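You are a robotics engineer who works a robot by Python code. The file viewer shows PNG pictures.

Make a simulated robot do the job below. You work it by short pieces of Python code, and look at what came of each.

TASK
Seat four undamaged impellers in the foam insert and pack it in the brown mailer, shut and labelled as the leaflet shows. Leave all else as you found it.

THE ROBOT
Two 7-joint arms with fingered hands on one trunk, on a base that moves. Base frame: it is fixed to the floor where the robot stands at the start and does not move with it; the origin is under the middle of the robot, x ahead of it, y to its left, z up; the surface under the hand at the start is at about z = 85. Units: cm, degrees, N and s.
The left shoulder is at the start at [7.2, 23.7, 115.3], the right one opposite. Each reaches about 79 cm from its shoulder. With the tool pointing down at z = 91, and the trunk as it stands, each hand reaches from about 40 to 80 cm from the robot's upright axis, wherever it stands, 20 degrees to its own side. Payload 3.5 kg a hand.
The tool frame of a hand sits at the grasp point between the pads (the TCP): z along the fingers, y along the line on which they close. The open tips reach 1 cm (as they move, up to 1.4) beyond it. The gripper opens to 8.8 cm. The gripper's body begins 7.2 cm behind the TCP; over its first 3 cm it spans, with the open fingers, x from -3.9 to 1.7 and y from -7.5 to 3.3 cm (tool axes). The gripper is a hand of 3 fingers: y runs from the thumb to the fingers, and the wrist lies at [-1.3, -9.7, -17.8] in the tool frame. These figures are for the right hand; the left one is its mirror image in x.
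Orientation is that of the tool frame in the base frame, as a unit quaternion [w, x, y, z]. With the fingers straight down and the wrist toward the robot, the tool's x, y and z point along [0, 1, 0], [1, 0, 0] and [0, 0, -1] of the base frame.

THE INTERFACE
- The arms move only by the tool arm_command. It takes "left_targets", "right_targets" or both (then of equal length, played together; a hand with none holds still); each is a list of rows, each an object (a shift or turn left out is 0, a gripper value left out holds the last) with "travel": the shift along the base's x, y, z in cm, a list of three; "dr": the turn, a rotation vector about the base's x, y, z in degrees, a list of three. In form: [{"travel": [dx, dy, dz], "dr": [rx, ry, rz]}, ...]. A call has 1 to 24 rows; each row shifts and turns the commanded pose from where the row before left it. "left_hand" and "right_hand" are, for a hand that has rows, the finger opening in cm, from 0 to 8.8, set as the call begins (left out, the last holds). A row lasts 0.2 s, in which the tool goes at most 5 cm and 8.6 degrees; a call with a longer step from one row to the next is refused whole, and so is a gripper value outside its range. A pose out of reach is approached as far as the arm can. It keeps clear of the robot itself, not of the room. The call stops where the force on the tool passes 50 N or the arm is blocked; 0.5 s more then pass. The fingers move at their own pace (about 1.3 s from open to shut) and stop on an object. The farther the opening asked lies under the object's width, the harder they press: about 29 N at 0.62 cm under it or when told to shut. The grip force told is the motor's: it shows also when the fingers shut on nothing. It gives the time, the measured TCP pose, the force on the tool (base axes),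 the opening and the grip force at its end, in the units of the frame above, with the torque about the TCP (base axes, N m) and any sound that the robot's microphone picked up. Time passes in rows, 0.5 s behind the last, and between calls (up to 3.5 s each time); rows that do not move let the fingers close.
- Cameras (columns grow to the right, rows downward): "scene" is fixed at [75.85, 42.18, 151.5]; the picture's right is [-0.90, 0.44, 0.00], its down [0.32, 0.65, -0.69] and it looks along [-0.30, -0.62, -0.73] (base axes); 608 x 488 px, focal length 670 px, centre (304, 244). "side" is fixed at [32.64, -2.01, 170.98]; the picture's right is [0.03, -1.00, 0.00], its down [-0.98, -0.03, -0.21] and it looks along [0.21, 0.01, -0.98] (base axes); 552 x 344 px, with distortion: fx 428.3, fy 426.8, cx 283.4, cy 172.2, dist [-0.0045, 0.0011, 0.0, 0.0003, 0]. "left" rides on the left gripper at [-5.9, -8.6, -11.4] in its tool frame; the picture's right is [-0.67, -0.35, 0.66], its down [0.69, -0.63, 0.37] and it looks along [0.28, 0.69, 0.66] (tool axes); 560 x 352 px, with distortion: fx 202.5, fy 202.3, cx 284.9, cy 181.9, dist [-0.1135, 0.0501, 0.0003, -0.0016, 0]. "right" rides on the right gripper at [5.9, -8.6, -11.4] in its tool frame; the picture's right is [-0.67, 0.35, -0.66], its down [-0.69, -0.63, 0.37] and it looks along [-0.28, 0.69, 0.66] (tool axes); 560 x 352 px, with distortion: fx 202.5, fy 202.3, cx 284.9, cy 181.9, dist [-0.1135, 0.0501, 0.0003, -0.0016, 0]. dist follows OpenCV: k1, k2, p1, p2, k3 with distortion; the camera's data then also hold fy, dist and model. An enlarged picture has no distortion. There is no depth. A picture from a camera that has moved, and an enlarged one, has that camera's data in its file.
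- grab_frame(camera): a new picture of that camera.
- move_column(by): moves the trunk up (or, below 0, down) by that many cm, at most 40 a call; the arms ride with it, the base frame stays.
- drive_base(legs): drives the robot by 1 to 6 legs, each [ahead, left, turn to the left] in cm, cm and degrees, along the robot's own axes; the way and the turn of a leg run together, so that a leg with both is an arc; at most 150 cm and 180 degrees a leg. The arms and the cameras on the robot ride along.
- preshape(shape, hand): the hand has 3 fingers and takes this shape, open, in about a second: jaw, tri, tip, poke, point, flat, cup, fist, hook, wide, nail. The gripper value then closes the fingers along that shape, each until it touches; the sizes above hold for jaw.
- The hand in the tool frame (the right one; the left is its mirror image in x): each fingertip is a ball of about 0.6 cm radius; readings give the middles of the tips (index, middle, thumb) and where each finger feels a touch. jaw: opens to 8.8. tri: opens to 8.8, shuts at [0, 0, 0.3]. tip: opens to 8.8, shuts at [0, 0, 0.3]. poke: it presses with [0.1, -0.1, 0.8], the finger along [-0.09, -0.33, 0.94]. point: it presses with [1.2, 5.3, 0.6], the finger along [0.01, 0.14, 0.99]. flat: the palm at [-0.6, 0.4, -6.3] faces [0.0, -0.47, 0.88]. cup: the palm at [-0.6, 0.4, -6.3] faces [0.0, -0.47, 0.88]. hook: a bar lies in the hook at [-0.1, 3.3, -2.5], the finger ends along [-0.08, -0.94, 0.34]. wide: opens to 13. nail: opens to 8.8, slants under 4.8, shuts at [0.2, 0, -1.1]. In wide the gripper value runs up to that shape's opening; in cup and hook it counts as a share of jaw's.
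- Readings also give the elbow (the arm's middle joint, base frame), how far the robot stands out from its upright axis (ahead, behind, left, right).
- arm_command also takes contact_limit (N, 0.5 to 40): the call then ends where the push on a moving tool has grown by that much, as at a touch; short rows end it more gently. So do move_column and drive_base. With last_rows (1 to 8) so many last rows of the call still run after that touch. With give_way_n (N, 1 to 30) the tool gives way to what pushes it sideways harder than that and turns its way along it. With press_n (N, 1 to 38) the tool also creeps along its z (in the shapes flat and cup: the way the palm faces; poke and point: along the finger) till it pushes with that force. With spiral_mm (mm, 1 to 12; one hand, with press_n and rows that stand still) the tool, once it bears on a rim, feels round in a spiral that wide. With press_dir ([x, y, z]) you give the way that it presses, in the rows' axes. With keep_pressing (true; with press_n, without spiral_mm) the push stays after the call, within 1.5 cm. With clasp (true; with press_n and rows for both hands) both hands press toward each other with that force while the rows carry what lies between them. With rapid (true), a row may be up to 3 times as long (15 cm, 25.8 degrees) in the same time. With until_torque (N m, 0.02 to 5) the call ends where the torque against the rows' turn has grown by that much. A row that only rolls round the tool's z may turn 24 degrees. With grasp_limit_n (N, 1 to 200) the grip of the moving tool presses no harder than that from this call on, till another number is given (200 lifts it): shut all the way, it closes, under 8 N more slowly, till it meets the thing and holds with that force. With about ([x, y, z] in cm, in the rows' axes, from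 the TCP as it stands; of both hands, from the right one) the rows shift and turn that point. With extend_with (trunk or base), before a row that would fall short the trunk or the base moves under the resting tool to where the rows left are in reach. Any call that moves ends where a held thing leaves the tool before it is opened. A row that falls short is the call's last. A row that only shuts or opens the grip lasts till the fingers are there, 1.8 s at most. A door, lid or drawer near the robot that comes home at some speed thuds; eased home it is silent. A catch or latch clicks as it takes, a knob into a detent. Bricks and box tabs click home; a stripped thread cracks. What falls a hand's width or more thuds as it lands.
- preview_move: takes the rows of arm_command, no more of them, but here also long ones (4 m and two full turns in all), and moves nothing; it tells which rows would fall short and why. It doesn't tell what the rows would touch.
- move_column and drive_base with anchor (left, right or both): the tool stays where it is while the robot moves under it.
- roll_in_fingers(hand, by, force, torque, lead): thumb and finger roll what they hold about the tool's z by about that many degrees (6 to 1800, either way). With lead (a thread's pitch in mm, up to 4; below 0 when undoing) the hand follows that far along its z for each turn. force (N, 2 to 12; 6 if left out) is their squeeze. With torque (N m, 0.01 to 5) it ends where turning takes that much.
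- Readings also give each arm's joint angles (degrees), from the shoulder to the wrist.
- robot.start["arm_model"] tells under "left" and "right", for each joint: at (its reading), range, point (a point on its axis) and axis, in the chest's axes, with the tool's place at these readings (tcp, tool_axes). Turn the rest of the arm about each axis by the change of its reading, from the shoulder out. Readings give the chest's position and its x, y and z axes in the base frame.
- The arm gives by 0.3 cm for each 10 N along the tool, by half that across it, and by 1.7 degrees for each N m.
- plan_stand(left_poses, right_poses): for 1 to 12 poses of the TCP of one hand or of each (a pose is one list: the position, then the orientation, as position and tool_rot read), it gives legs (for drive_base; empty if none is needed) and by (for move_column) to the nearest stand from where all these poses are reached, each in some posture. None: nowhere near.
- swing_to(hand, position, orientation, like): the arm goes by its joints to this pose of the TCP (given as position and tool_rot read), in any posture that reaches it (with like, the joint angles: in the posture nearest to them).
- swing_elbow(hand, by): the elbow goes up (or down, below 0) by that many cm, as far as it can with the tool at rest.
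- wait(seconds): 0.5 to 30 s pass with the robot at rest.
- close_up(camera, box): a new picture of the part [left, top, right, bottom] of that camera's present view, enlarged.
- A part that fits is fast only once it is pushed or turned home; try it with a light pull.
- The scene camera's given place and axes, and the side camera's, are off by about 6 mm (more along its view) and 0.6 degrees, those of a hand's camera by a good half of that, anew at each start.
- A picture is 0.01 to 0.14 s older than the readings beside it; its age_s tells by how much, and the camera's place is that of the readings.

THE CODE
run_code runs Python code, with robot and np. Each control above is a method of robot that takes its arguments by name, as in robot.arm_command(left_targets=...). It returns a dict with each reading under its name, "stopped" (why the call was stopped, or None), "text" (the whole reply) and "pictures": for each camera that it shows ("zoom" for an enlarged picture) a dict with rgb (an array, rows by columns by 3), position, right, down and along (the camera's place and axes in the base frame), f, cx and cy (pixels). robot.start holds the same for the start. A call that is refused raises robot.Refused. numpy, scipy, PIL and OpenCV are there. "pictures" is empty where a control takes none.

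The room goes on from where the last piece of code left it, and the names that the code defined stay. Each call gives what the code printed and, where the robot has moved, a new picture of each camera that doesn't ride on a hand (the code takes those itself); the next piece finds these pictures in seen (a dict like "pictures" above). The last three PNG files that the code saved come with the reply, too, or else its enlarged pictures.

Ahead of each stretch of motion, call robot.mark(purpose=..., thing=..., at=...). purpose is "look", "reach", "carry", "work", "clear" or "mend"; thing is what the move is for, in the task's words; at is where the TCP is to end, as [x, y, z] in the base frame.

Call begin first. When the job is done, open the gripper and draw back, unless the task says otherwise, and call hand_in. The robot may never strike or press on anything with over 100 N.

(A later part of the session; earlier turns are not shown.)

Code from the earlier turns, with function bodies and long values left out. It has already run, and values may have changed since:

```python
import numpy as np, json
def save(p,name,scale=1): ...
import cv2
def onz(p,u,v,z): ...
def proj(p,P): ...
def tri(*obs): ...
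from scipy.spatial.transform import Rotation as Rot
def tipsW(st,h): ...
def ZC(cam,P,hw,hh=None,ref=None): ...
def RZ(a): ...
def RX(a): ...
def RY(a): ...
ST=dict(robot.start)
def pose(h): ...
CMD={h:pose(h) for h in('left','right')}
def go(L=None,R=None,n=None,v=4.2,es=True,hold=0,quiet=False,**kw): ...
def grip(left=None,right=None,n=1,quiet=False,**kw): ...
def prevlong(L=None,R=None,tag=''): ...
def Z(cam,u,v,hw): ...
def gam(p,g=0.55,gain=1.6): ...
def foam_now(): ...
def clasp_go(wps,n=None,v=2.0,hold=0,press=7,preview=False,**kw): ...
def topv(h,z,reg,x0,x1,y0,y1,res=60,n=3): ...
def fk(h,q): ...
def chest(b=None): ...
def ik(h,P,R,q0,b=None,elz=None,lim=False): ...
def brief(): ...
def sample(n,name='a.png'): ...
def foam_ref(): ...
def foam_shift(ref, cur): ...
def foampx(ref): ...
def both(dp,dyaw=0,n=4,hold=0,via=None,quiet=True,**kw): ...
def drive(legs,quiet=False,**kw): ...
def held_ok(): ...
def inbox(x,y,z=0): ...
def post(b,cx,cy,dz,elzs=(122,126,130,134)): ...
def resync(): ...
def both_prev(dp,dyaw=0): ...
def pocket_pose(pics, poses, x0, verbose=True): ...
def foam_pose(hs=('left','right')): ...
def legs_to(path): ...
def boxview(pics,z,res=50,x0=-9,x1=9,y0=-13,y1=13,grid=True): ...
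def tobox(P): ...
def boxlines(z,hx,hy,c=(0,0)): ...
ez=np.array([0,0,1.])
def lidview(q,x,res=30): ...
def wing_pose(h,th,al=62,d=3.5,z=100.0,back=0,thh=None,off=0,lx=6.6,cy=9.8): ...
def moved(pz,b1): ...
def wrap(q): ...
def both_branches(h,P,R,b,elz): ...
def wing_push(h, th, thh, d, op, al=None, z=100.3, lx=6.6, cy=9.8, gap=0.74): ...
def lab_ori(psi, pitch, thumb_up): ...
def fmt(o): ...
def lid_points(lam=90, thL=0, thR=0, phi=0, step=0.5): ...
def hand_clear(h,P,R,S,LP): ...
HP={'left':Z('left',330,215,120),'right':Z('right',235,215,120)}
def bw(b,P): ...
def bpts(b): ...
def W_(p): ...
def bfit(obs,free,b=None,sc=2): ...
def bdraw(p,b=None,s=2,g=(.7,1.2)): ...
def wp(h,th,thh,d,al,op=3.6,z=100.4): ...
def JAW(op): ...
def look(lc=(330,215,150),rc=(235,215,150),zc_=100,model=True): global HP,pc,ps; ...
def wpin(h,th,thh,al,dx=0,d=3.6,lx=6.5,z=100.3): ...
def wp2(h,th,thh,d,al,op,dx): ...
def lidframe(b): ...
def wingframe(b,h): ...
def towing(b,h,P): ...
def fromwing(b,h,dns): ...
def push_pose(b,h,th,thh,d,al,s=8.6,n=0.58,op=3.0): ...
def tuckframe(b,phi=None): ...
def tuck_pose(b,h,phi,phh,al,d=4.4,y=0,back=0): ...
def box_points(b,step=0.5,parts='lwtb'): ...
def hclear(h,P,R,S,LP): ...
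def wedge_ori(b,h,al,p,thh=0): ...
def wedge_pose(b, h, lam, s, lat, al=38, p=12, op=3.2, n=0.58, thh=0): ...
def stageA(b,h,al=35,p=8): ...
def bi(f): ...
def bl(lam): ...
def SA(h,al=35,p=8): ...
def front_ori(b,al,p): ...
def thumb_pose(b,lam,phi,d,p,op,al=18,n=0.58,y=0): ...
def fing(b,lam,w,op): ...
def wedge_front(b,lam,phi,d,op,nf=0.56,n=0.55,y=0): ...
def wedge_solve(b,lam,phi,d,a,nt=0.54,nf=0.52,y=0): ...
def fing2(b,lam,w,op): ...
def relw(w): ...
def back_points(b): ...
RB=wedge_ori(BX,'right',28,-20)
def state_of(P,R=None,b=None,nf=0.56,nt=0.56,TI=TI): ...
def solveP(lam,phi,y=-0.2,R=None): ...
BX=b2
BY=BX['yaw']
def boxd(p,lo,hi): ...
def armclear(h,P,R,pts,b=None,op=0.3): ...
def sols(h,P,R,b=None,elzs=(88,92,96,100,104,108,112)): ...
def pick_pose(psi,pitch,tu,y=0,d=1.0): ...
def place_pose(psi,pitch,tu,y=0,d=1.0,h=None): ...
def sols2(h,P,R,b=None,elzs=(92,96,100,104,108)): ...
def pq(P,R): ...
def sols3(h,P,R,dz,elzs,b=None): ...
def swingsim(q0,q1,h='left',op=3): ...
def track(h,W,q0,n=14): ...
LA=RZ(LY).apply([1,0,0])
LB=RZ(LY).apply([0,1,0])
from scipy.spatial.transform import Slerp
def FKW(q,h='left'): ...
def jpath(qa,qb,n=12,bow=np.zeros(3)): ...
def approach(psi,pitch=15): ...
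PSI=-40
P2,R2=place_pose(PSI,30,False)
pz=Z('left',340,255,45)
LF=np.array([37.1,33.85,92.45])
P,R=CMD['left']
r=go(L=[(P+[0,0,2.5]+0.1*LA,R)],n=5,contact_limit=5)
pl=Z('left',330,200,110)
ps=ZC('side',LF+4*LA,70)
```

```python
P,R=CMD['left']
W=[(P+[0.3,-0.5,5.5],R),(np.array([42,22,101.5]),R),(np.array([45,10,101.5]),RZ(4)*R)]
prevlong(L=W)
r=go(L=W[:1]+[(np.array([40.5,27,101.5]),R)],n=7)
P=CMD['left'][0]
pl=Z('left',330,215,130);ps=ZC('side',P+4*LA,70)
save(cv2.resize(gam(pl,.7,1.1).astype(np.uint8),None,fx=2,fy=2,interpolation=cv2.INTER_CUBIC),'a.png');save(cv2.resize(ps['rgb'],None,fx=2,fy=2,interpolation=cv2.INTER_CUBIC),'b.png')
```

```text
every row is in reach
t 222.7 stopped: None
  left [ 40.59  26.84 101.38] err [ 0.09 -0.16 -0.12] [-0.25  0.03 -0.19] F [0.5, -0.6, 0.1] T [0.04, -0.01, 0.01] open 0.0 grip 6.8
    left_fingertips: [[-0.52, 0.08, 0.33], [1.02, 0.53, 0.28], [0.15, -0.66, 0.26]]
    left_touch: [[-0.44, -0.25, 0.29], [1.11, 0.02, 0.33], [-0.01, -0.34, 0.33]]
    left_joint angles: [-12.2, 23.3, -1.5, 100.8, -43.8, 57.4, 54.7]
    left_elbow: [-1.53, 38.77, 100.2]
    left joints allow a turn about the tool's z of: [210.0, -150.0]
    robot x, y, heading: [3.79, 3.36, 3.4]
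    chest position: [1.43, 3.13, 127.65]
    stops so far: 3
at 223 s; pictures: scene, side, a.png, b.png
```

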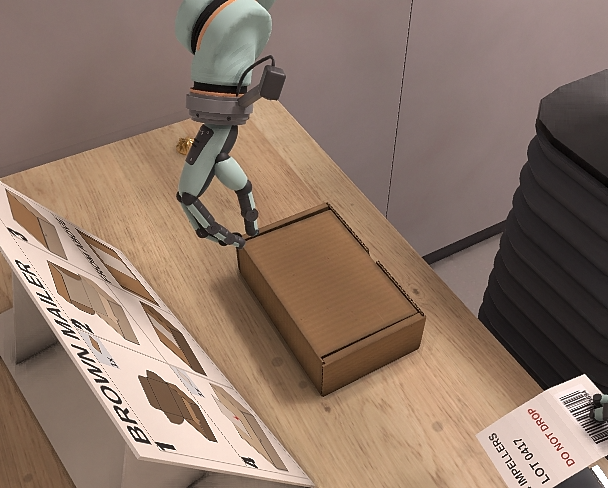

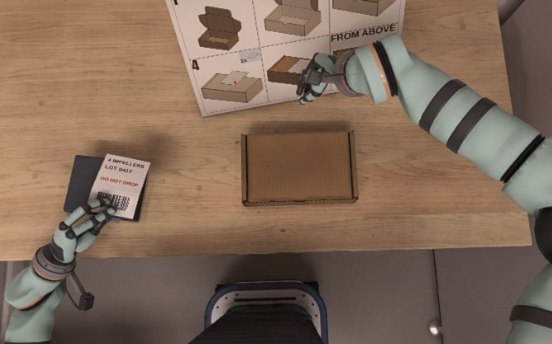

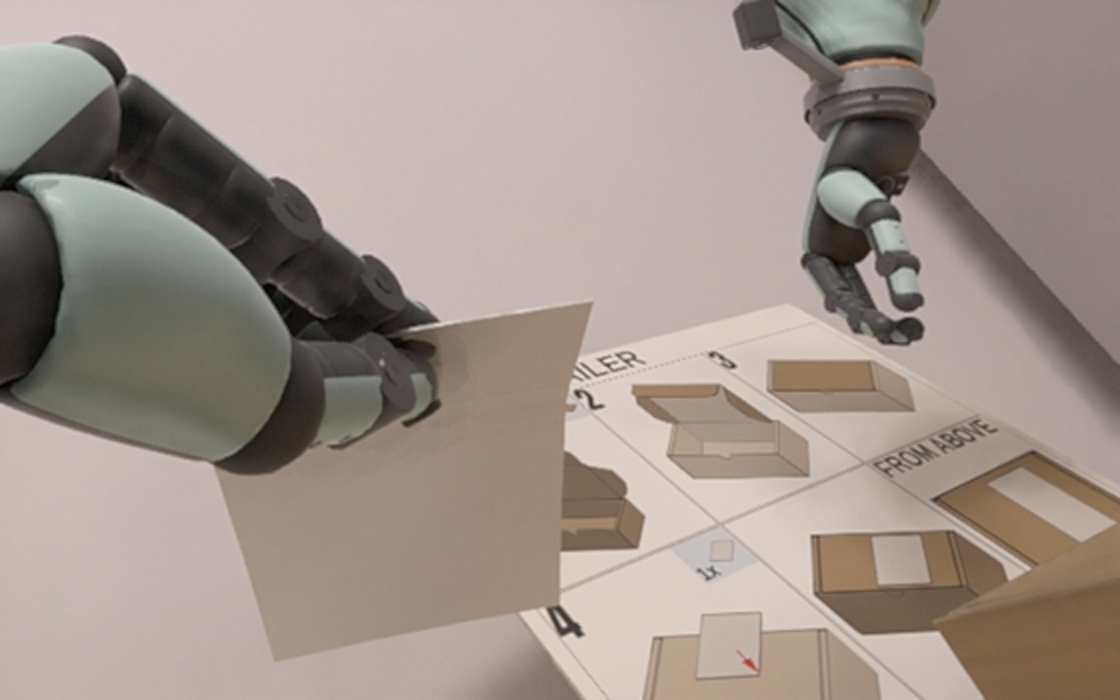

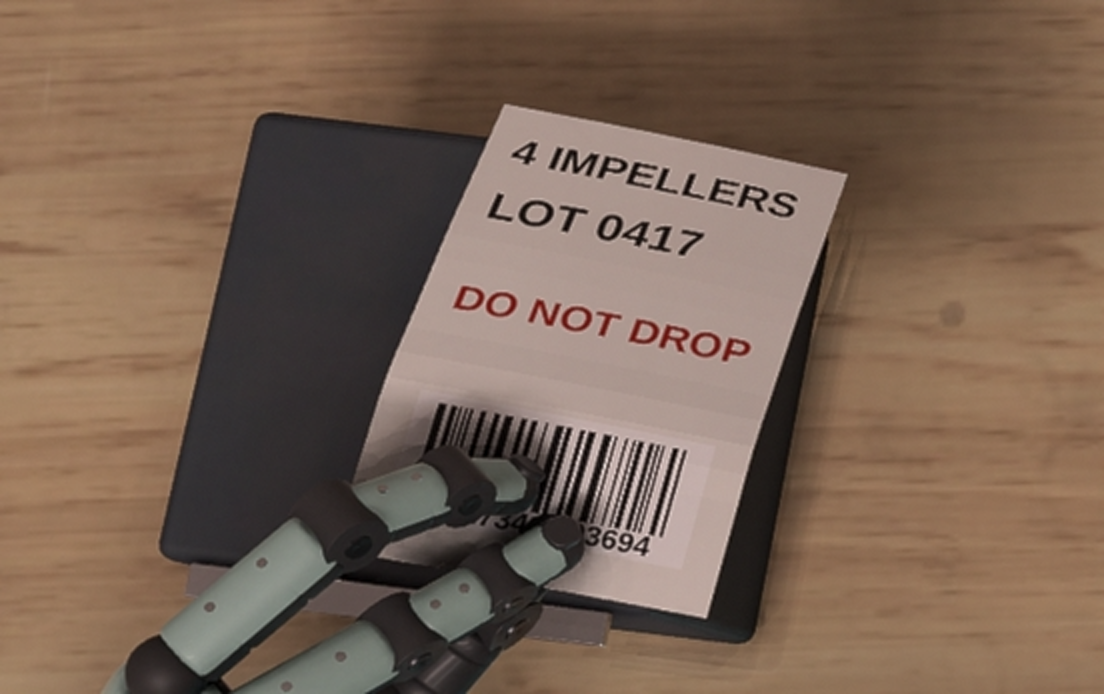

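```python
pc=Z('scene',540,430,68)
save(cv2.resize(gam(pc,.8,1.0).astype(np.uint8),None,fx=2,fy=2,interpolation=cv2.INTER_CUBIC),'a.png')
a_,s_=W_(pl),W_(ps)
LPt={}
for k,(u,v),(u2,v2) in(('nR',(593,302),(709,617)),('kR',(562,405),(755,445)),('fR',(559,605),(847,174)),('fL',(275,661),(504,104))):
    X,e=tri((a_,u/2,v/2),(s_,u2/2,v2/2));LPt[k]=X;print(k,np.round(X,2),e)
d=LPt['fL']-LPt['fR'];print('width',np.linalg.norm(d),'roll',np.degrees(np.arcsin(d[2]/np.linalg.norm(d))),'yaw',np.degrees(np.arctan2(-d[0],d[1])))
for a,b in(('nR','kR'),('kR','fR')):
    e=LPt[b]-LPt[a];print(a,b,np.linalg.norm(e),'pitch',np.degrees(np.arcsin(-e[2]/np.linalg.norm(e))),'dot',e@d/np.linalg.norm(d))
print(pose('left')[0])
```

```text
nR [ 39.09  23.32 100.5 ] [0.02, 0.02]
kR [42.86 22.95 99.85] [0.04, 0.04]
fR [49.59 22.53 96.57] [0.01, 0.01]
fL [50.67 29.88 98.04] [0.03, 0.03]
width 7.577483269600025 roll 11.166876692618732 yaw -8.362711754265318
nR kR 3.844368720214168 pitch 9.792502164638087 dot 0.05340406697543519
kR fR 7.4966660162406065 pitch 25.952842626681182 dot -0.08644320676792454
[ 40.59  26.84 101.38]
at 223 s; pictures: a.png
```

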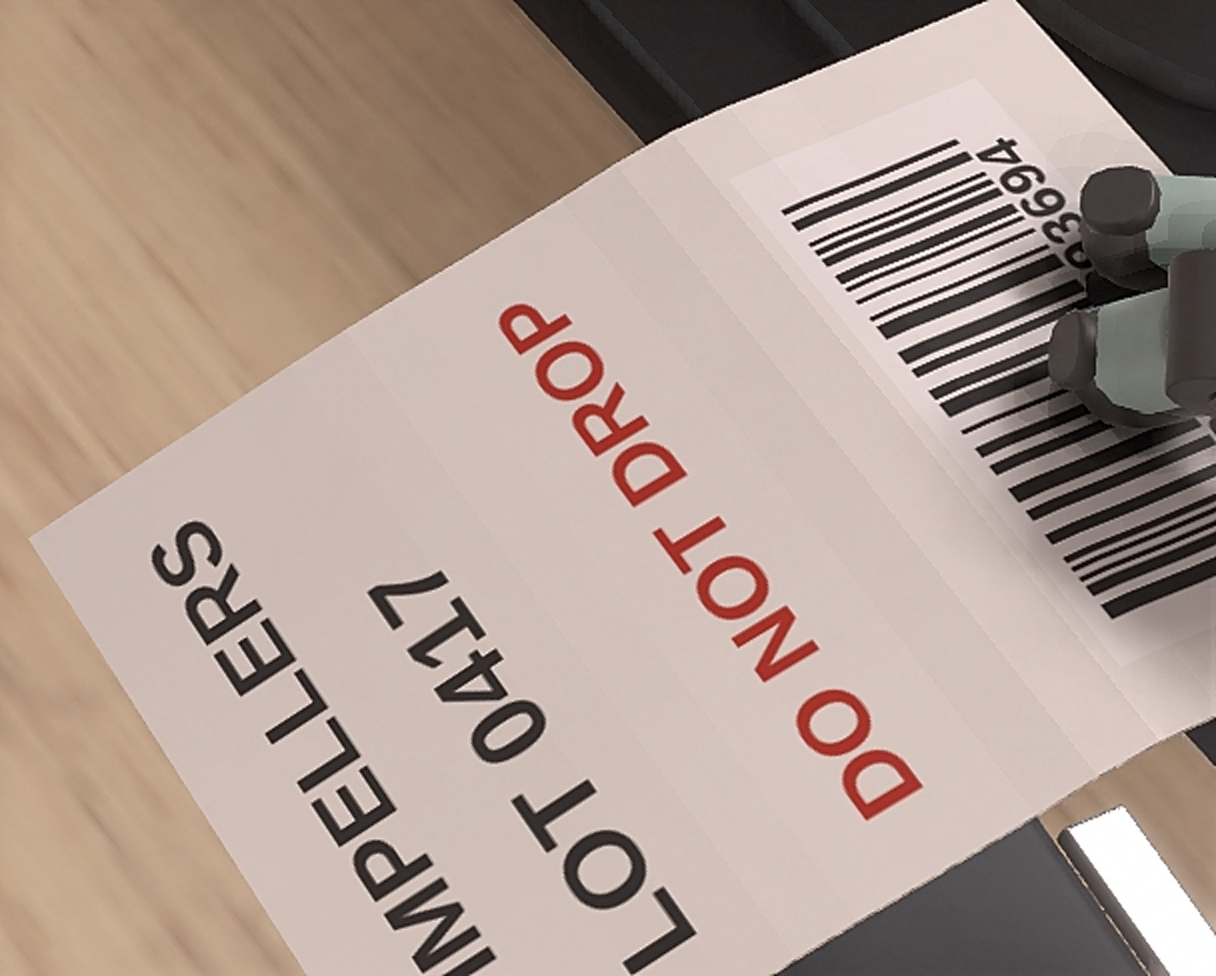

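```python
def setlabel(LPt):
    global LT,LO
    Pm,Rm_=pose('left');d=LPt['fL']-LPt['fR'];d/=np.linalg.norm(d);e=LPt['kR']-LPt['nR'];e-=(e@d)*d;e/=np.linalg.norm(e)
    F=Rot.from_matrix(np.stack([e,d,np.cross(e,d)],1));LT=Rm_.inv()*F;LO=Rm_.inv().apply(LPt['nR']+3.8*d-Pm)
    print('TCP in label frame',np.round(F.inv().apply(Pm-LPt['nR']-3.8*d),2),'far',np.round(F.inv().apply((LPt['fL']+LPt['fR'])/2-LPt['nR']-3.8*d),2))
setlabel(LPt)
# chain model of the label: 16 strips, clamped over the first 3, gravity, resting on the lid without friction
NS=16;SLN=11.42/NS
from scipy.optimize import minimize
def chain(th1,h0=None,EIw=430.,nc=3):
    def shape(k):
        th=np.radians(th1)+np.r_[np.zeros(nc),np.cumsum(k)];return np.c_[np.r_[0,np.cumsum(SLN*np.cos(th))],np.r_[0,np.cumsum(-SLN*np.sin(th))]]
    def E(k):
        S=shape(k);z=(S[1:,1]+S[:-1,1])/2;e=0.5*EIw/SLN*(k**2).sum()+SLN*z.sum()
        if h0 is not None: e+=300*(np.minimum(0,S[:,1]+h0-0.035*S[:,0])**2).sum()
        return e
    return shape(minimize(E,np.zeros(NS-nc),method='BFGS').x)
print(np.round(chain(10)[[5,-1]],2),'measured far: drop',LPt['nR'][2]-LPt['fR'][2])
def lab_pose(th1,xn,zn,y=-2.0):
    F=RZ(BY)*RY(th1);R=F*LT.inv();return inbox(xn,y,zn)-R.apply(LO),R
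ZL=lambda x:91.78-0.035*(6.45-x)
BP=np.vstack([box_points(BX,parts='lb')])
for th1 in(25,30,35):
    S=chain(th1);print('th1',th1,'free',np.round(S[-1],2))
    for h in(2.0,2.4,3):
        S=chain(th1,h);xn=5.75-S[-1,0];w=lab_pose(th1,xn,ZL(xn)+h)
        so=[s for s in sols3('left',*w,0,(102,)) if s[1][5]>0]
        print('  h',h,'xn',round(xn,2),np.round(tobox(w[0]),2),'fingers',hclear('left',*w,JAW(0.1),BP),hclear('left',*w,JAW(1.2),BP),so[0][1:] if so else None)
```

```text
TCP in label frame [ 0.93 -0.    0.31] far [11.04 -0.04 -2.09]
[[ 3.48 -0.75]
 [10.55 -4.14]] measured far: drop 3.934627607985732
th1 25 free [ 9.31 -6.51]
  h 2.0 xn -5.36 [-4.39 -2.   93.26] fingers (-0.0, 6) (-0.4, 6) (array([ 33,   6, -82,  69,  70,  78, -49]), 29, array([ 20,  27, 102]), array([ 0.8, 11.8,  2.1, 19. ]))
  h 2.4 xn -5.31 [-4.34 -2.   93.66] fingers (0.4, 6) (-0.1, 6) (array([ 33,   6, -81,  70,  71,  77, -50]), 29, array([ 20,  27, 102]), array([ 1.1, 11.8,  2.4, 19. ]))
  h 3 xn -5.24 [-4.26 -2.   94.26] fingers (1.0, 6) (0.5, 6) (array([ 33,   7, -80,  71,  71,  76, -51]), 29, array([ 20,  27, 102]), array([ 1.5, 11.7,  2.8, 19.1]))
th1 30 free [ 8.79 -7.21]
  h 2.0 xn -5.28 [-4.32 -2.   93.17] fingers (0.1, 6) (-0.3, 6) (array([ 33,   7, -81,  73,  77,  74, -52]), 30, array([ 20,  28, 102]), array([ 2. , 11.8,  2.2, 19. ]))
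  h 2.4 xn -5.22 [-4.26 -2.   93.58] fingers (0.5, 6) (0.1, 6) (array([ 33,   8, -80,  74,  78,  74, -52]), 30, array([ 20,  28, 102]), array([ 2.3, 11.8,  2.5, 19. ]))
  h 3 xn -5.13 [-4.17 -2.   94.18] fingers (1.1, 6) (0.7, 6) (array([ 33,   8, -79,  76,  78,  73, -53]), 31, array([ 20,  28, 102]), array([ 2.8, 11.8,  3. , 19.1]))
th1 35 free [ 8.22 -7.86]
  h 2.0 xn -5.18 [-4.24 -2.   93.09] fingers (0.2, 6) (-0.1, 6) (array([ 33,   9, -79,  77,  84,  71, -54]), 31, array([ 20,  28, 102]), array([ 3.3, 11.8,  2.4, 19. ]))
  h 2.4 xn -5.12 [-4.18 -2.   93.5 ] fingers (0.6, 6) (0.2, 6) (array([ 33,   9, -79,  78,  85,  71, -55]), 31, array([ 20,  29, 102]), array([ 3.6, 11.8,  2.7, 19.1]))
  h 3 xn -5.01 [-4.07 -2.   94.1 ] fingers (1.2, 6) (0.8, 6) (array([ 33,   9, -78,  79,  85,  70, -56]), 32, array([ 20,  29, 102]), array([ 4.1, 11.8,  3.2, 19.2]))
at 223 s; pictures: none, as the robot has not moved
```

```python
TH=32
S=chain(TH,EIw=460);print(S[-1])
XF=5.72
HOV=lab_pose(TH,XF-S[-1,0],ZL(XF)-S[-1,1]+1.5)
S2=chain(TH,2.7,EIw=460);FIN=lab_pose(TH,XF-S2[-1,0],ZL(-5.2)+2.7)
P,R=CMD['left'];SLp=Slerp([0,1],Rot.concatenate([R,HOV[1]]))
W=[(np.array([46,12,103.]),SLp(0.55)),(HOV[0]+[-0.3,4,1.6],SLp(0.95)),HOV]
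print(np.round(HOV[0],2),np.round(FIN[0],2))
prevlong(L=W+[FIN])
track('left',W+[FIN],ST['left_joint angles'],8)
```

```text
[ 8.63 -7.41]
[ 49.05  -6.35 100.43] [46.8  -6.48 93.84]
 every row is in reach
[ 40.5  27.  101.5] [-12  23  -1 100 -44  57  55] 0.0 [ -2.  39. 100.] [ 7.1  5.3 27.5 30.7]
[ 42.9  21.5 102.4] [-10  19  -8 106 -45  41  62] 0.0 [-1. 36. 99.] [ 7.9  4.9 22.4 27.8]
[ 44.9  15.9 102.9] [ -8  13 -15 109 -46  26  67] 0.0 [ 1. 33. 98.] [ 8.7  4.7 17.5 24.2]
[ 46.5  10.1 103. ] [ -5   6 -21 108 -46  14  69] 0.0 [ 2. 30. 97.] [ 9.4  6.1 13.9 20. ]
[ 47.8   4.2 102.7] [ -4  -4 -25 104 -48   7  67] 0.0 [ 4. 24. 98.] [ 9.8 10.4 10.2 14.8]
[ 48.7  -1.7 102.1] [ -5 -17 -25  96 -52   6  61] 0.0 [ 4. 17. 99.] [ 9.9 16.   8.7  8.4]
[49.  -6.4 99.9] [ -7 -30 -20  85 -54  16  47] 0.0 [  4.  11. 102.] [ 8.1 20.   7.   2.8]
[46.8 -6.5 93.8] [ -9 -31 -14  75 -53  31  34] 0.0 [  3.  11. 102.] [ 3.1 20.2  2.8  2.4]
at 223 s; pictures: scene, side
```

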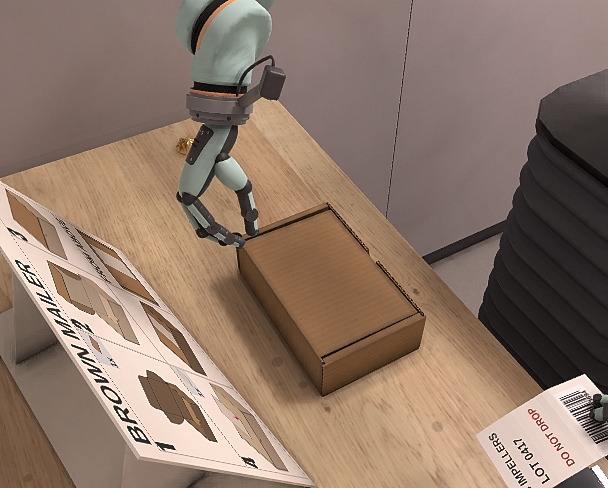

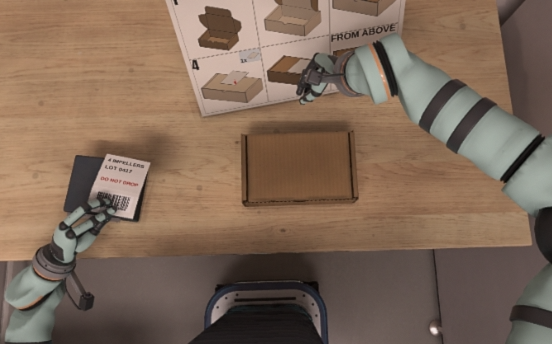

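```python
robot.mark(purpose='carry',thing='label',at=[float(x) for x in FIN[0]])
r=go(L=W,v=3.4,hold=1)
def lablook():
    global ps,pc,HP
    ps=ZC('side',inbox(0,-1,94),75);pc=ZC('scene',inbox(0,-1,94),115);HP={'left':Z('left',330,225,130),'right':Z('right',235,235,150)}
    f=lambda p:cv2.resize(gam(p,.8,1.05).astype(np.uint8),None,fx=2,fy=2,interpolation=cv2.INTER_CUBIC)
    def tg(p):
        im=f(p).copy();q=W_(p)
        T=np.array([inbox(x,y,ZL(x)) for x,y in((XF,-2+3.8),(XF,-2-3.8),(XF-11.42,-2-3.8),(XF-11.42,-2+3.8))])
        uv=proj(q,T)*2+0.5;cv2.polylines(im,[np.round(uv*8).astype(np.int32)],True,(0,255,255),1,cv2.LINE_AA,3);return im
    save(tg(ps),'a.png');save(tg(pc),'b.png');save(np.vstack([tg(HP['left']),tg(HP['right'])]),'c.png')
lablook()
```

```text
t 228.2 stopped: None
  left [ 49.07  -6.45 100.6 ] err [ 0.02 -0.1   0.17] [-0.29  0.05  0.07] F [0.7, 0.1, -0.6] T [0.02, -0.02, -0.01] open 0.0 grip 7.1
    left_fingertips: [[-0.44, 0.1, 0.29], [0.86, 0.32, 0.24], [-0.01, -0.57, 0.13]]
    left_touch: [[-0.43, -0.24, 0.3], [0.91, 0.03, 0.26], [-0.18, -0.25, 0.23]]
    left_joint angles: [35.7, 11.6, -72.7, 89.2, 91.3, 67.9, -65.7]
    left_elbow: [22.22, 29.85, 102.85]
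    left joints allow a turn about the tool's z of: [260.0, -60.0]
    robot x, y, heading: [3.79, 3.36, 3.4]
    chest position: [1.55, 3.02, 127.65]
    stops so far: 3
at 228 s; pictures: scene, side, a.png, b.png, c.png
```

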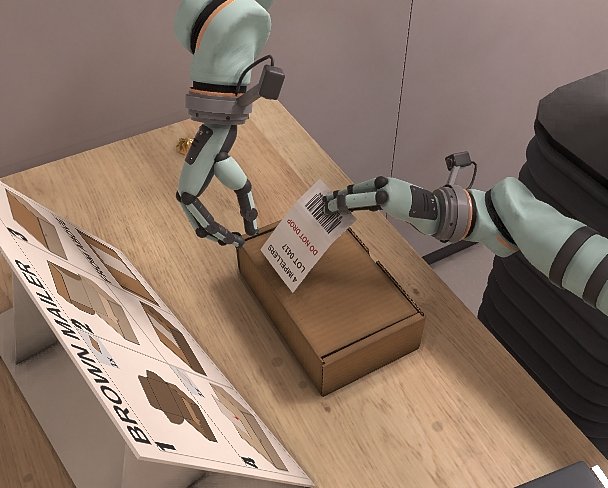

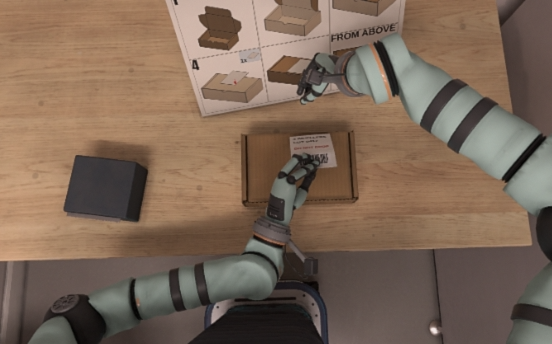

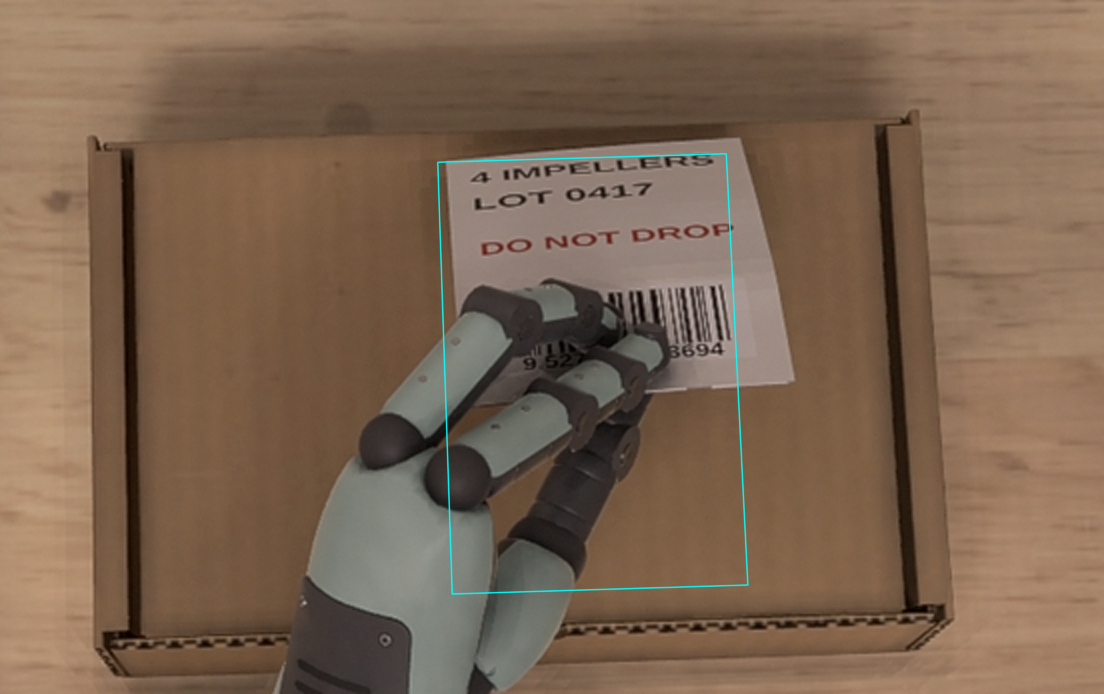

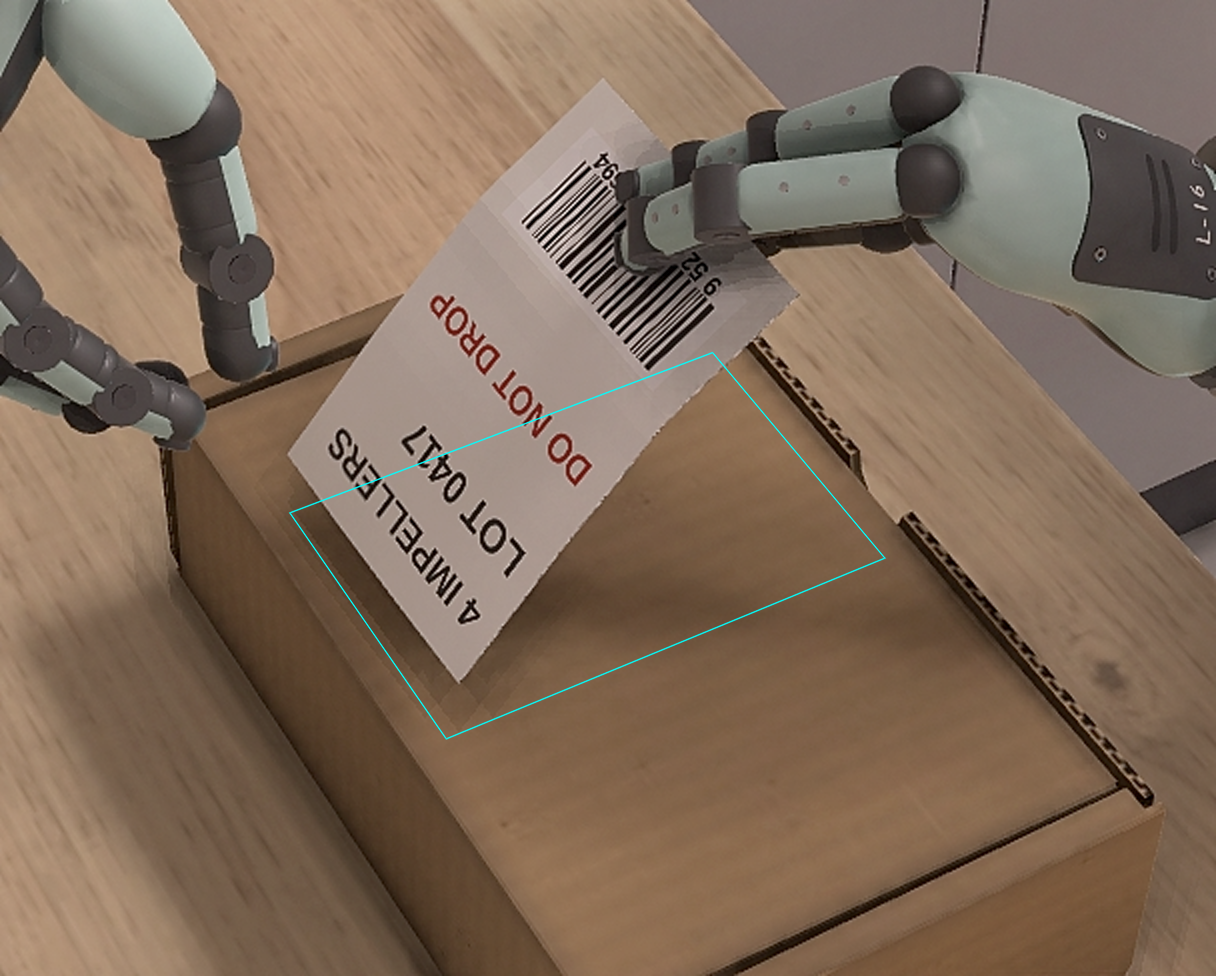

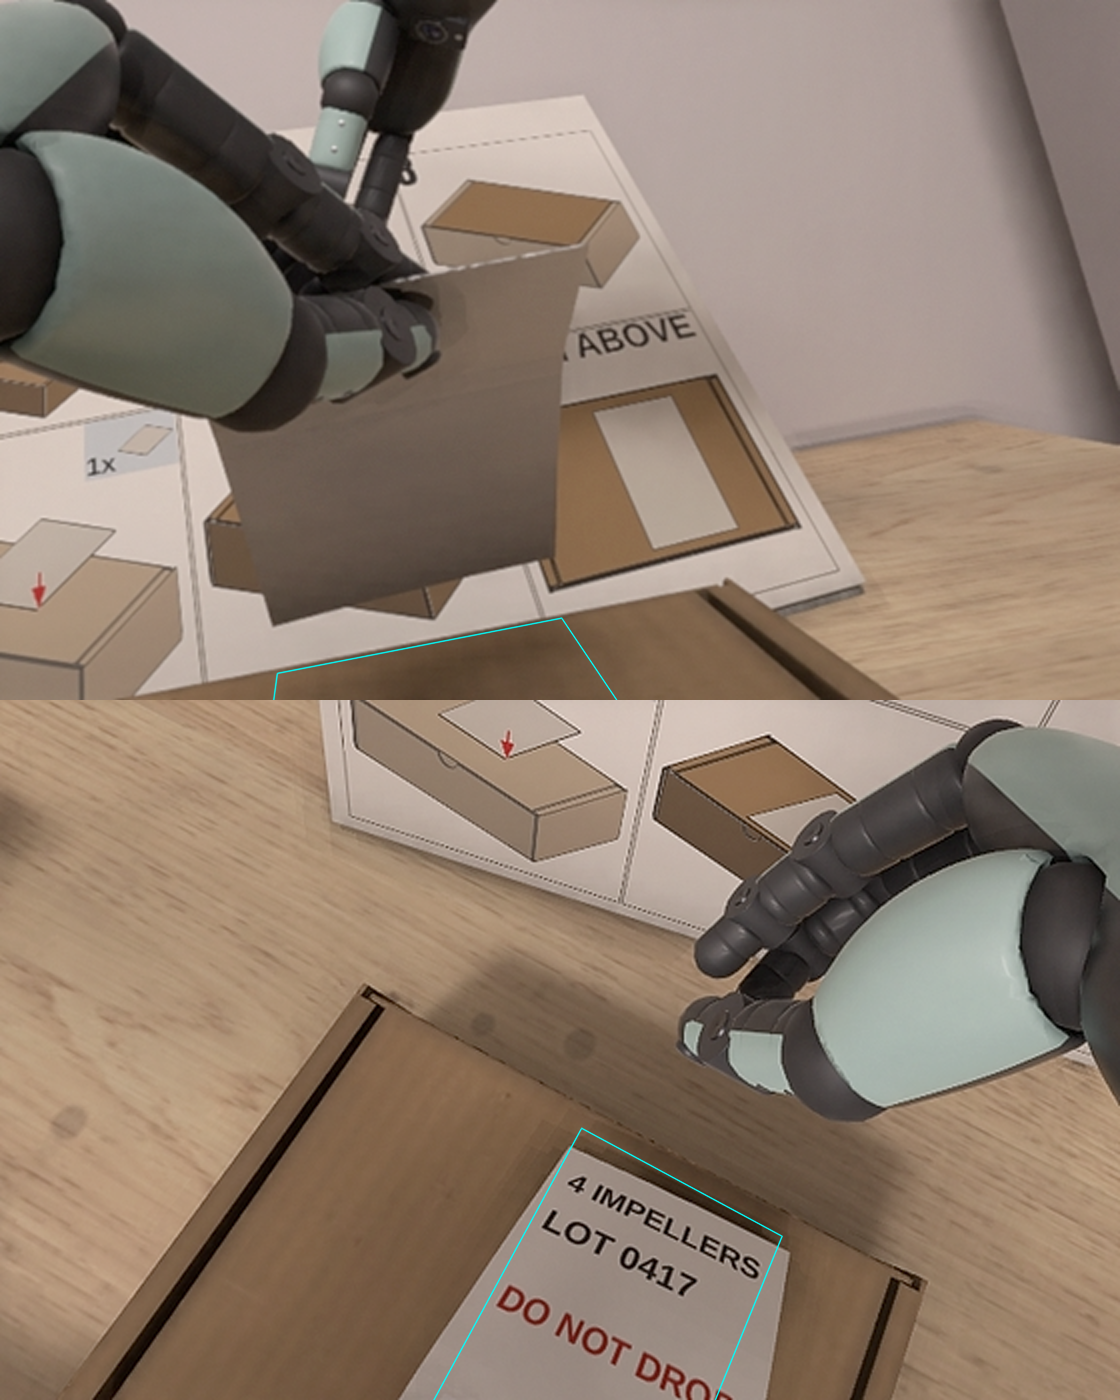

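```python
def T_(*o): 
    X,e=tri(*[(W_(p),u/2,v/2) for p,u,v in o]);return X,e
LPt={}
for k,o in dict(fL=((ps,446,161),(pc,459,683),(HP['left'],273,626),(HP['right'],571,447)),fR=((ps,739,138),(pc,287,456),(HP['left'],552,556),(HP['right'],790,552)),nR=((ps,794,381),(pc,603,78),(HP['left'],588,243)),nL=((ps,474,406),(pc,799,296))).items():
    X,e=T_(*o);LPt[k]=X;print(k,np.round(tobox(X),2),e,'side+scene only',np.round(tobox(T_(*o[:2])[0]),2))
for a,b in(('fL','fR'),('nL','nR')):
    d=RZ(-BY).apply(LPt[a]-LPt[b]);print(a,'w',np.linalg.norm(d).round(2),'roll',np.degrees(np.arcsin(d[2]/np.linalg.norm(d))).round(1),'yaw',np.degrees(np.arctan2(-d[0],d[1])).round(1))
for k,(u,v) in dict(BL=(88,150),BR=(919,124),FL=(94,636),FR=(951,609),lidBL=(134,149),lidBR=(876,124),lidFL=(140,637),lidFR=(904,613)).items(): print(k,np.round(tobox(onz(W_(ps),u/2,v/2,91.7 if 'lidF' not in k else 91.35)),2))
# leaflet top view, rectified
pz=robot.close_up(camera='left',box=[300,215,400,290])['pictures']['zoom']
pz2=robot.close_up(camera='scene',box=[0,195,110,290])['pictures']['zoom']
save(cv2.resize(gam(pz2,.8,1.0).astype(np.uint8),None,fx=2,fy=2,interpolation=cv2.INTER_CUBIC),'a.png')
```

```text
fL [ 5.2   1.62 93.11] [0.11, 0.05, 0.07, 0.12] side+scene only [ 5.28  1.61 93.18]
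fR [ 5.54 -5.93 93.39] [0.09, 0.07, 0.1, 0.11] side+scene only [ 5.6  -5.97 93.43]
nR [ -2.58  -5.97 101.2 ] [0.02, 0.06, 0.06] side+scene only [ -2.59  -5.97 101.28]
nL [ -2.92   1.41 100.79] [0.11, 0.11] side+scene only [ -2.92   1.41 100.79]
fL w 7.56 roll -2.1 yaw 2.6
nL w 7.4 roll -3.2 yaw 2.6
BL [ 6.33 10.97 91.7 ]
BR [  6.37 -10.96  91.7 ]
FL [-6.58 10.95 91.7 ]
FR [ -6.56 -10.94  91.7 ]
lidBL [ 6.32  9.76 91.7 ]
lidBR [ 6.4  -9.82 91.7 ]
lidFL [-6.59  9.81 91.35]
lidFR [-6.58 -9.79 91.35]
at 228 s; pictures: a.png
```

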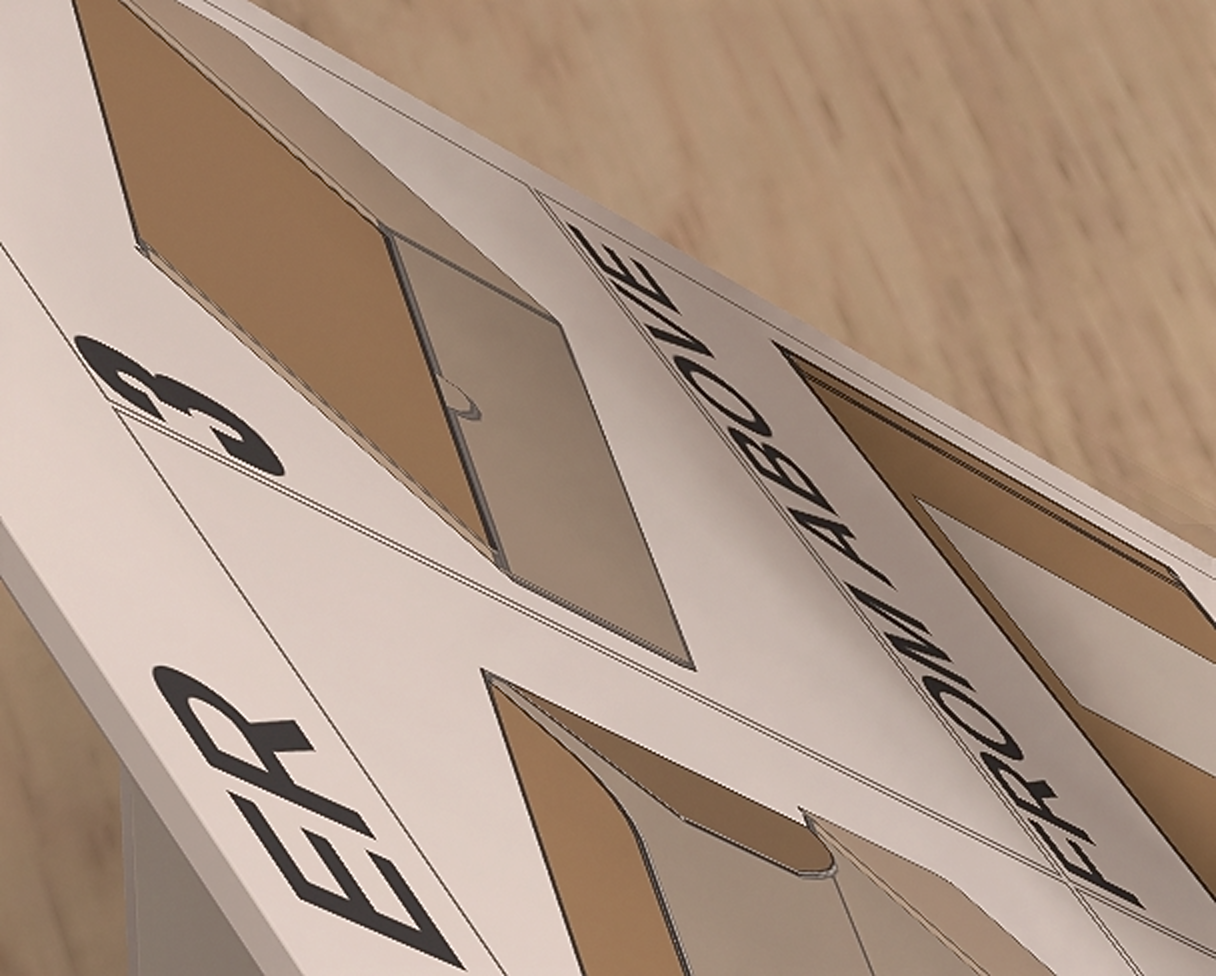

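```python
pz2=robot.close_up(camera='scene',box=[65,222,175,315])['pictures']['zoom']
save(cv2.resize(gam(pz2,.8,1.0).astype(np.uint8),None,fx=2,fy=2,interpolation=cv2.INTER_CUBIC),'a.png')
```

```text
at 228 s; pictures: a.png
```

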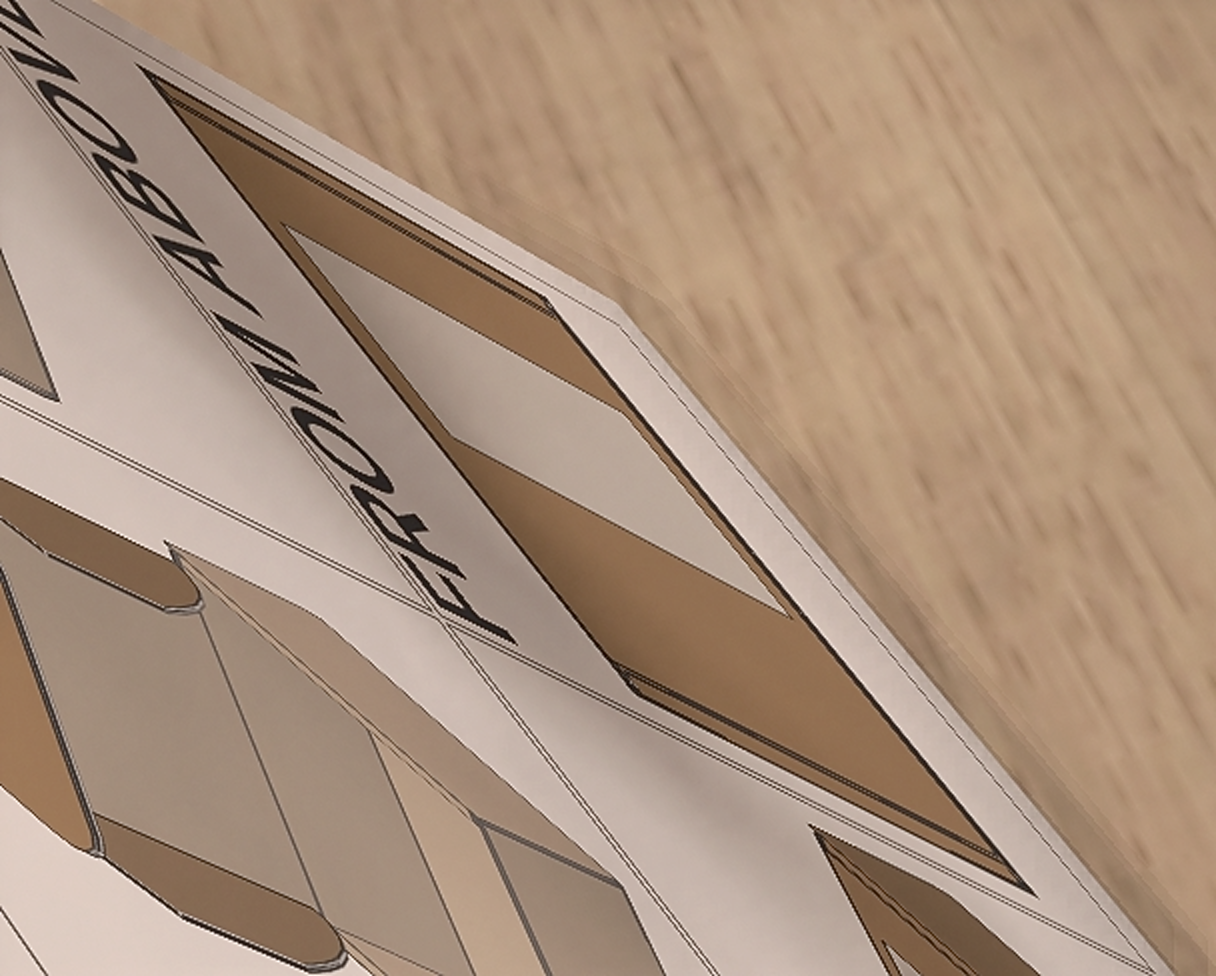

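```python
src=np.float32([[636,694],[137,64],[545,295],[1036,896]]);dst=np.float32([[6.65,10.95],[6.65,-10.95],[-6.8,-10.95],[-6.8,10.95]])
Hh=cv2.getPerspectiveTransform(src,dst)
c=cv2.perspectiveTransform(np.float32([[[453,435],[282,222],[621,410],[793,619]]]),Hh)[0];print(np.round(c,2),c.mean(0))
```

```text
[[ 5.45  1.61]
 [ 5.55 -5.87]
 [-5.64 -5.85]
 [-5.75  1.78]] [-0.1  -2.09]
at 228 s; pictures: none, as the robot has not moved
```

```python
XF=5.6;YL=-2.05
Pm,Rm_=pose('left');Pc,Rc=CMD['left']
near=(LPt['nR']+LPt['nR']+7.58*(LPt['fL']-LPt['fR'])/7.56)/2;far=(LPt['fL']+LPt['fR'])/2
Rfix=RZ(BY)*RX(2.3)*RZ(-2.6)*RZ(-BY)
print('d after',np.round(RZ(-BY).apply(Rfix.apply(LPt['fL']-LPt['fR'])),2),'far-near after',np.round(RZ(-BY).apply(Rfix.apply(far-near)),2))
RN=Rfix*Rc;offs=Rfix.apply(Pm-near)+(Pc-Pm)*[1,1,0.5]
fn=RZ(-BY).apply(Rfix.apply(far-near));S0=chain(35,EIw=460);print(S0[-1],np.hypot(*S0[-1]),np.hypot(fn[0],fn[2]))
def lp(xn,zn): return inbox(xn,YL,zn)+offs,RN
W=[lp(XF-fn[0],ZL(XF)-fn[2]+0.6),lp(XF-fn[0],ZL(XF)-fn[2]-0.05)]
for h in(7.2,6.2,5,3.8,2.7):
    S=chain(35,h,EIw=460);xn=XF-S[-1,0];W.append(lp(xn,ZL(xn)+h));print(h,round(xn,2))
print([np.round(tobox(w[0]),2).tolist() for w in W])
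print(hclear('left',*W[-1],JAW(0.1),BP),[s for s in sols3('left',*W[-1],0,(102,)) if s[1][5]>0])
TR=RB.apply(ST['right_fingertips'][1])
def rp(x,y,dz): return inbox(x,y,ZL(x)+0.58+dz)-TR,RB
WR=[rp(7.6,YL,2.5)]
prevlong(L=W,R=WR)
prevlong(R=WR+[rp(4.6,YL,0),rp(-5,YL,0),rp(-5,YL+2.8,0),rp(5,YL+2.8,0),rp(5,YL-2.8,0),rp(-5,YL-2.8,0)])
```

```text
d after [0.   7.56 0.02] far-near after [ 8.12 -0.02 -7.82]
[ 8.29 -7.8 ] 11.377999151072293 11.27172256968418
7.2 -3.51
6.2 -4.18
5 -4.72
3.8 -5.03
2.7 -5.22
[[-1.72, -1.88, 99.63], [-1.72, -1.88, 98.98], [-2.71, -1.88, 98.09], [-3.38, -1.88, 97.07], [-3.92, -1.88, 95.85], [-4.23, -1.88, 94.64], [-4.42, -1.88, 93.53]]
(0.6, 6) [(102, array([ 33,  10, -79,  79,  82,  68, -54]), 33, array([ 20,  29, 102]), array([ 3.1, 11.3,  2.7, 19.5]))]
 every row is in reach
 every row is in reach
at 228 s; pictures: scene, side
```

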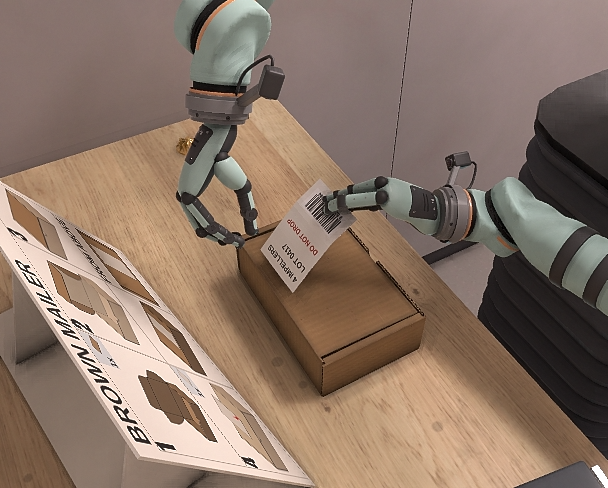

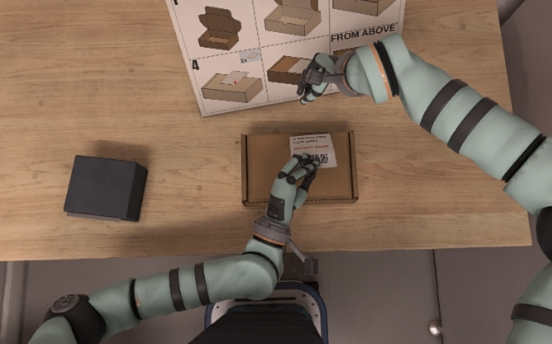

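```python
W0=[lp(XF-fn[0],ZL(XF)-fn[2]+0.35)]
r=go(L=W0,n=4,hold=1)
def lablook():
    global ps,pc,HP
    ps=ZC('side',inbox(0,-1,94),75);pc=ZC('scene',inbox(0,-1,94),115);HP={'left':Z('left',330,225,130),'right':Z('right',235,235,150)}
    f=lambda p:cv2.resize(gam(p,.8,1.05).astype(np.uint8),None,fx=2,fy=2,interpolation=cv2.INTER_CUBIC)
    def tg(p):
        im=f(p).copy();q=W_(p)
        T=np.array([inbox(x,y,ZL(x)) for x,y in((XF,YL+3.8),(XF,YL-3.8),(XF-11.42,YL-3.8),(XF-11.42,YL+3.8))])
        for uv in proj(q,T)*2+0.5: cv2.circle(im,tuple(np.round(uv*8).astype(int).tolist()),56,(0,255,255),1,cv2.LINE_AA,3)
        return im
    save(tg(ps),'a.png');save(tg(pc),'b.png');save(np.vstack([tg(HP['left']),tg(HP['right'])]),'c.png')
lablook()
```

```text
t 229.3 stopped: None
  left [49.4  -6.33 99.43] err [ 0.12 -0.12  0.05] [-0.26  0.24  0.17] F [0.1, -0.9, -0.2] T [0.0, 0.01, -0.02] open 0.0 grip 6.9
    left_fingertips: [[-0.38, 0.27, 0.35], [0.86, 0.32, 0.24], [-0.01, -0.57, 0.13]]
    left_touch: [[-0.43, -0.17, 0.3], [0.93, 0.0, 0.31], [-0.14, -0.2, 0.28]]
    left_joint angles: [37.5, 13.5, -74.7, 88.2, 93.0, 65.6, -63.4]
    left_elbow: [23.01, 30.65, 103.66]
    left joints allow a turn about the tool's z of: [210.0, -70.0]
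    robot x, y, heading: [3.79, 3.36, 3.4]
    chest position: [1.55, 3.02, 127.7]
    stops so far: 3
at 229 s; pictures: scene, side, a.png, b.png, c.png
```

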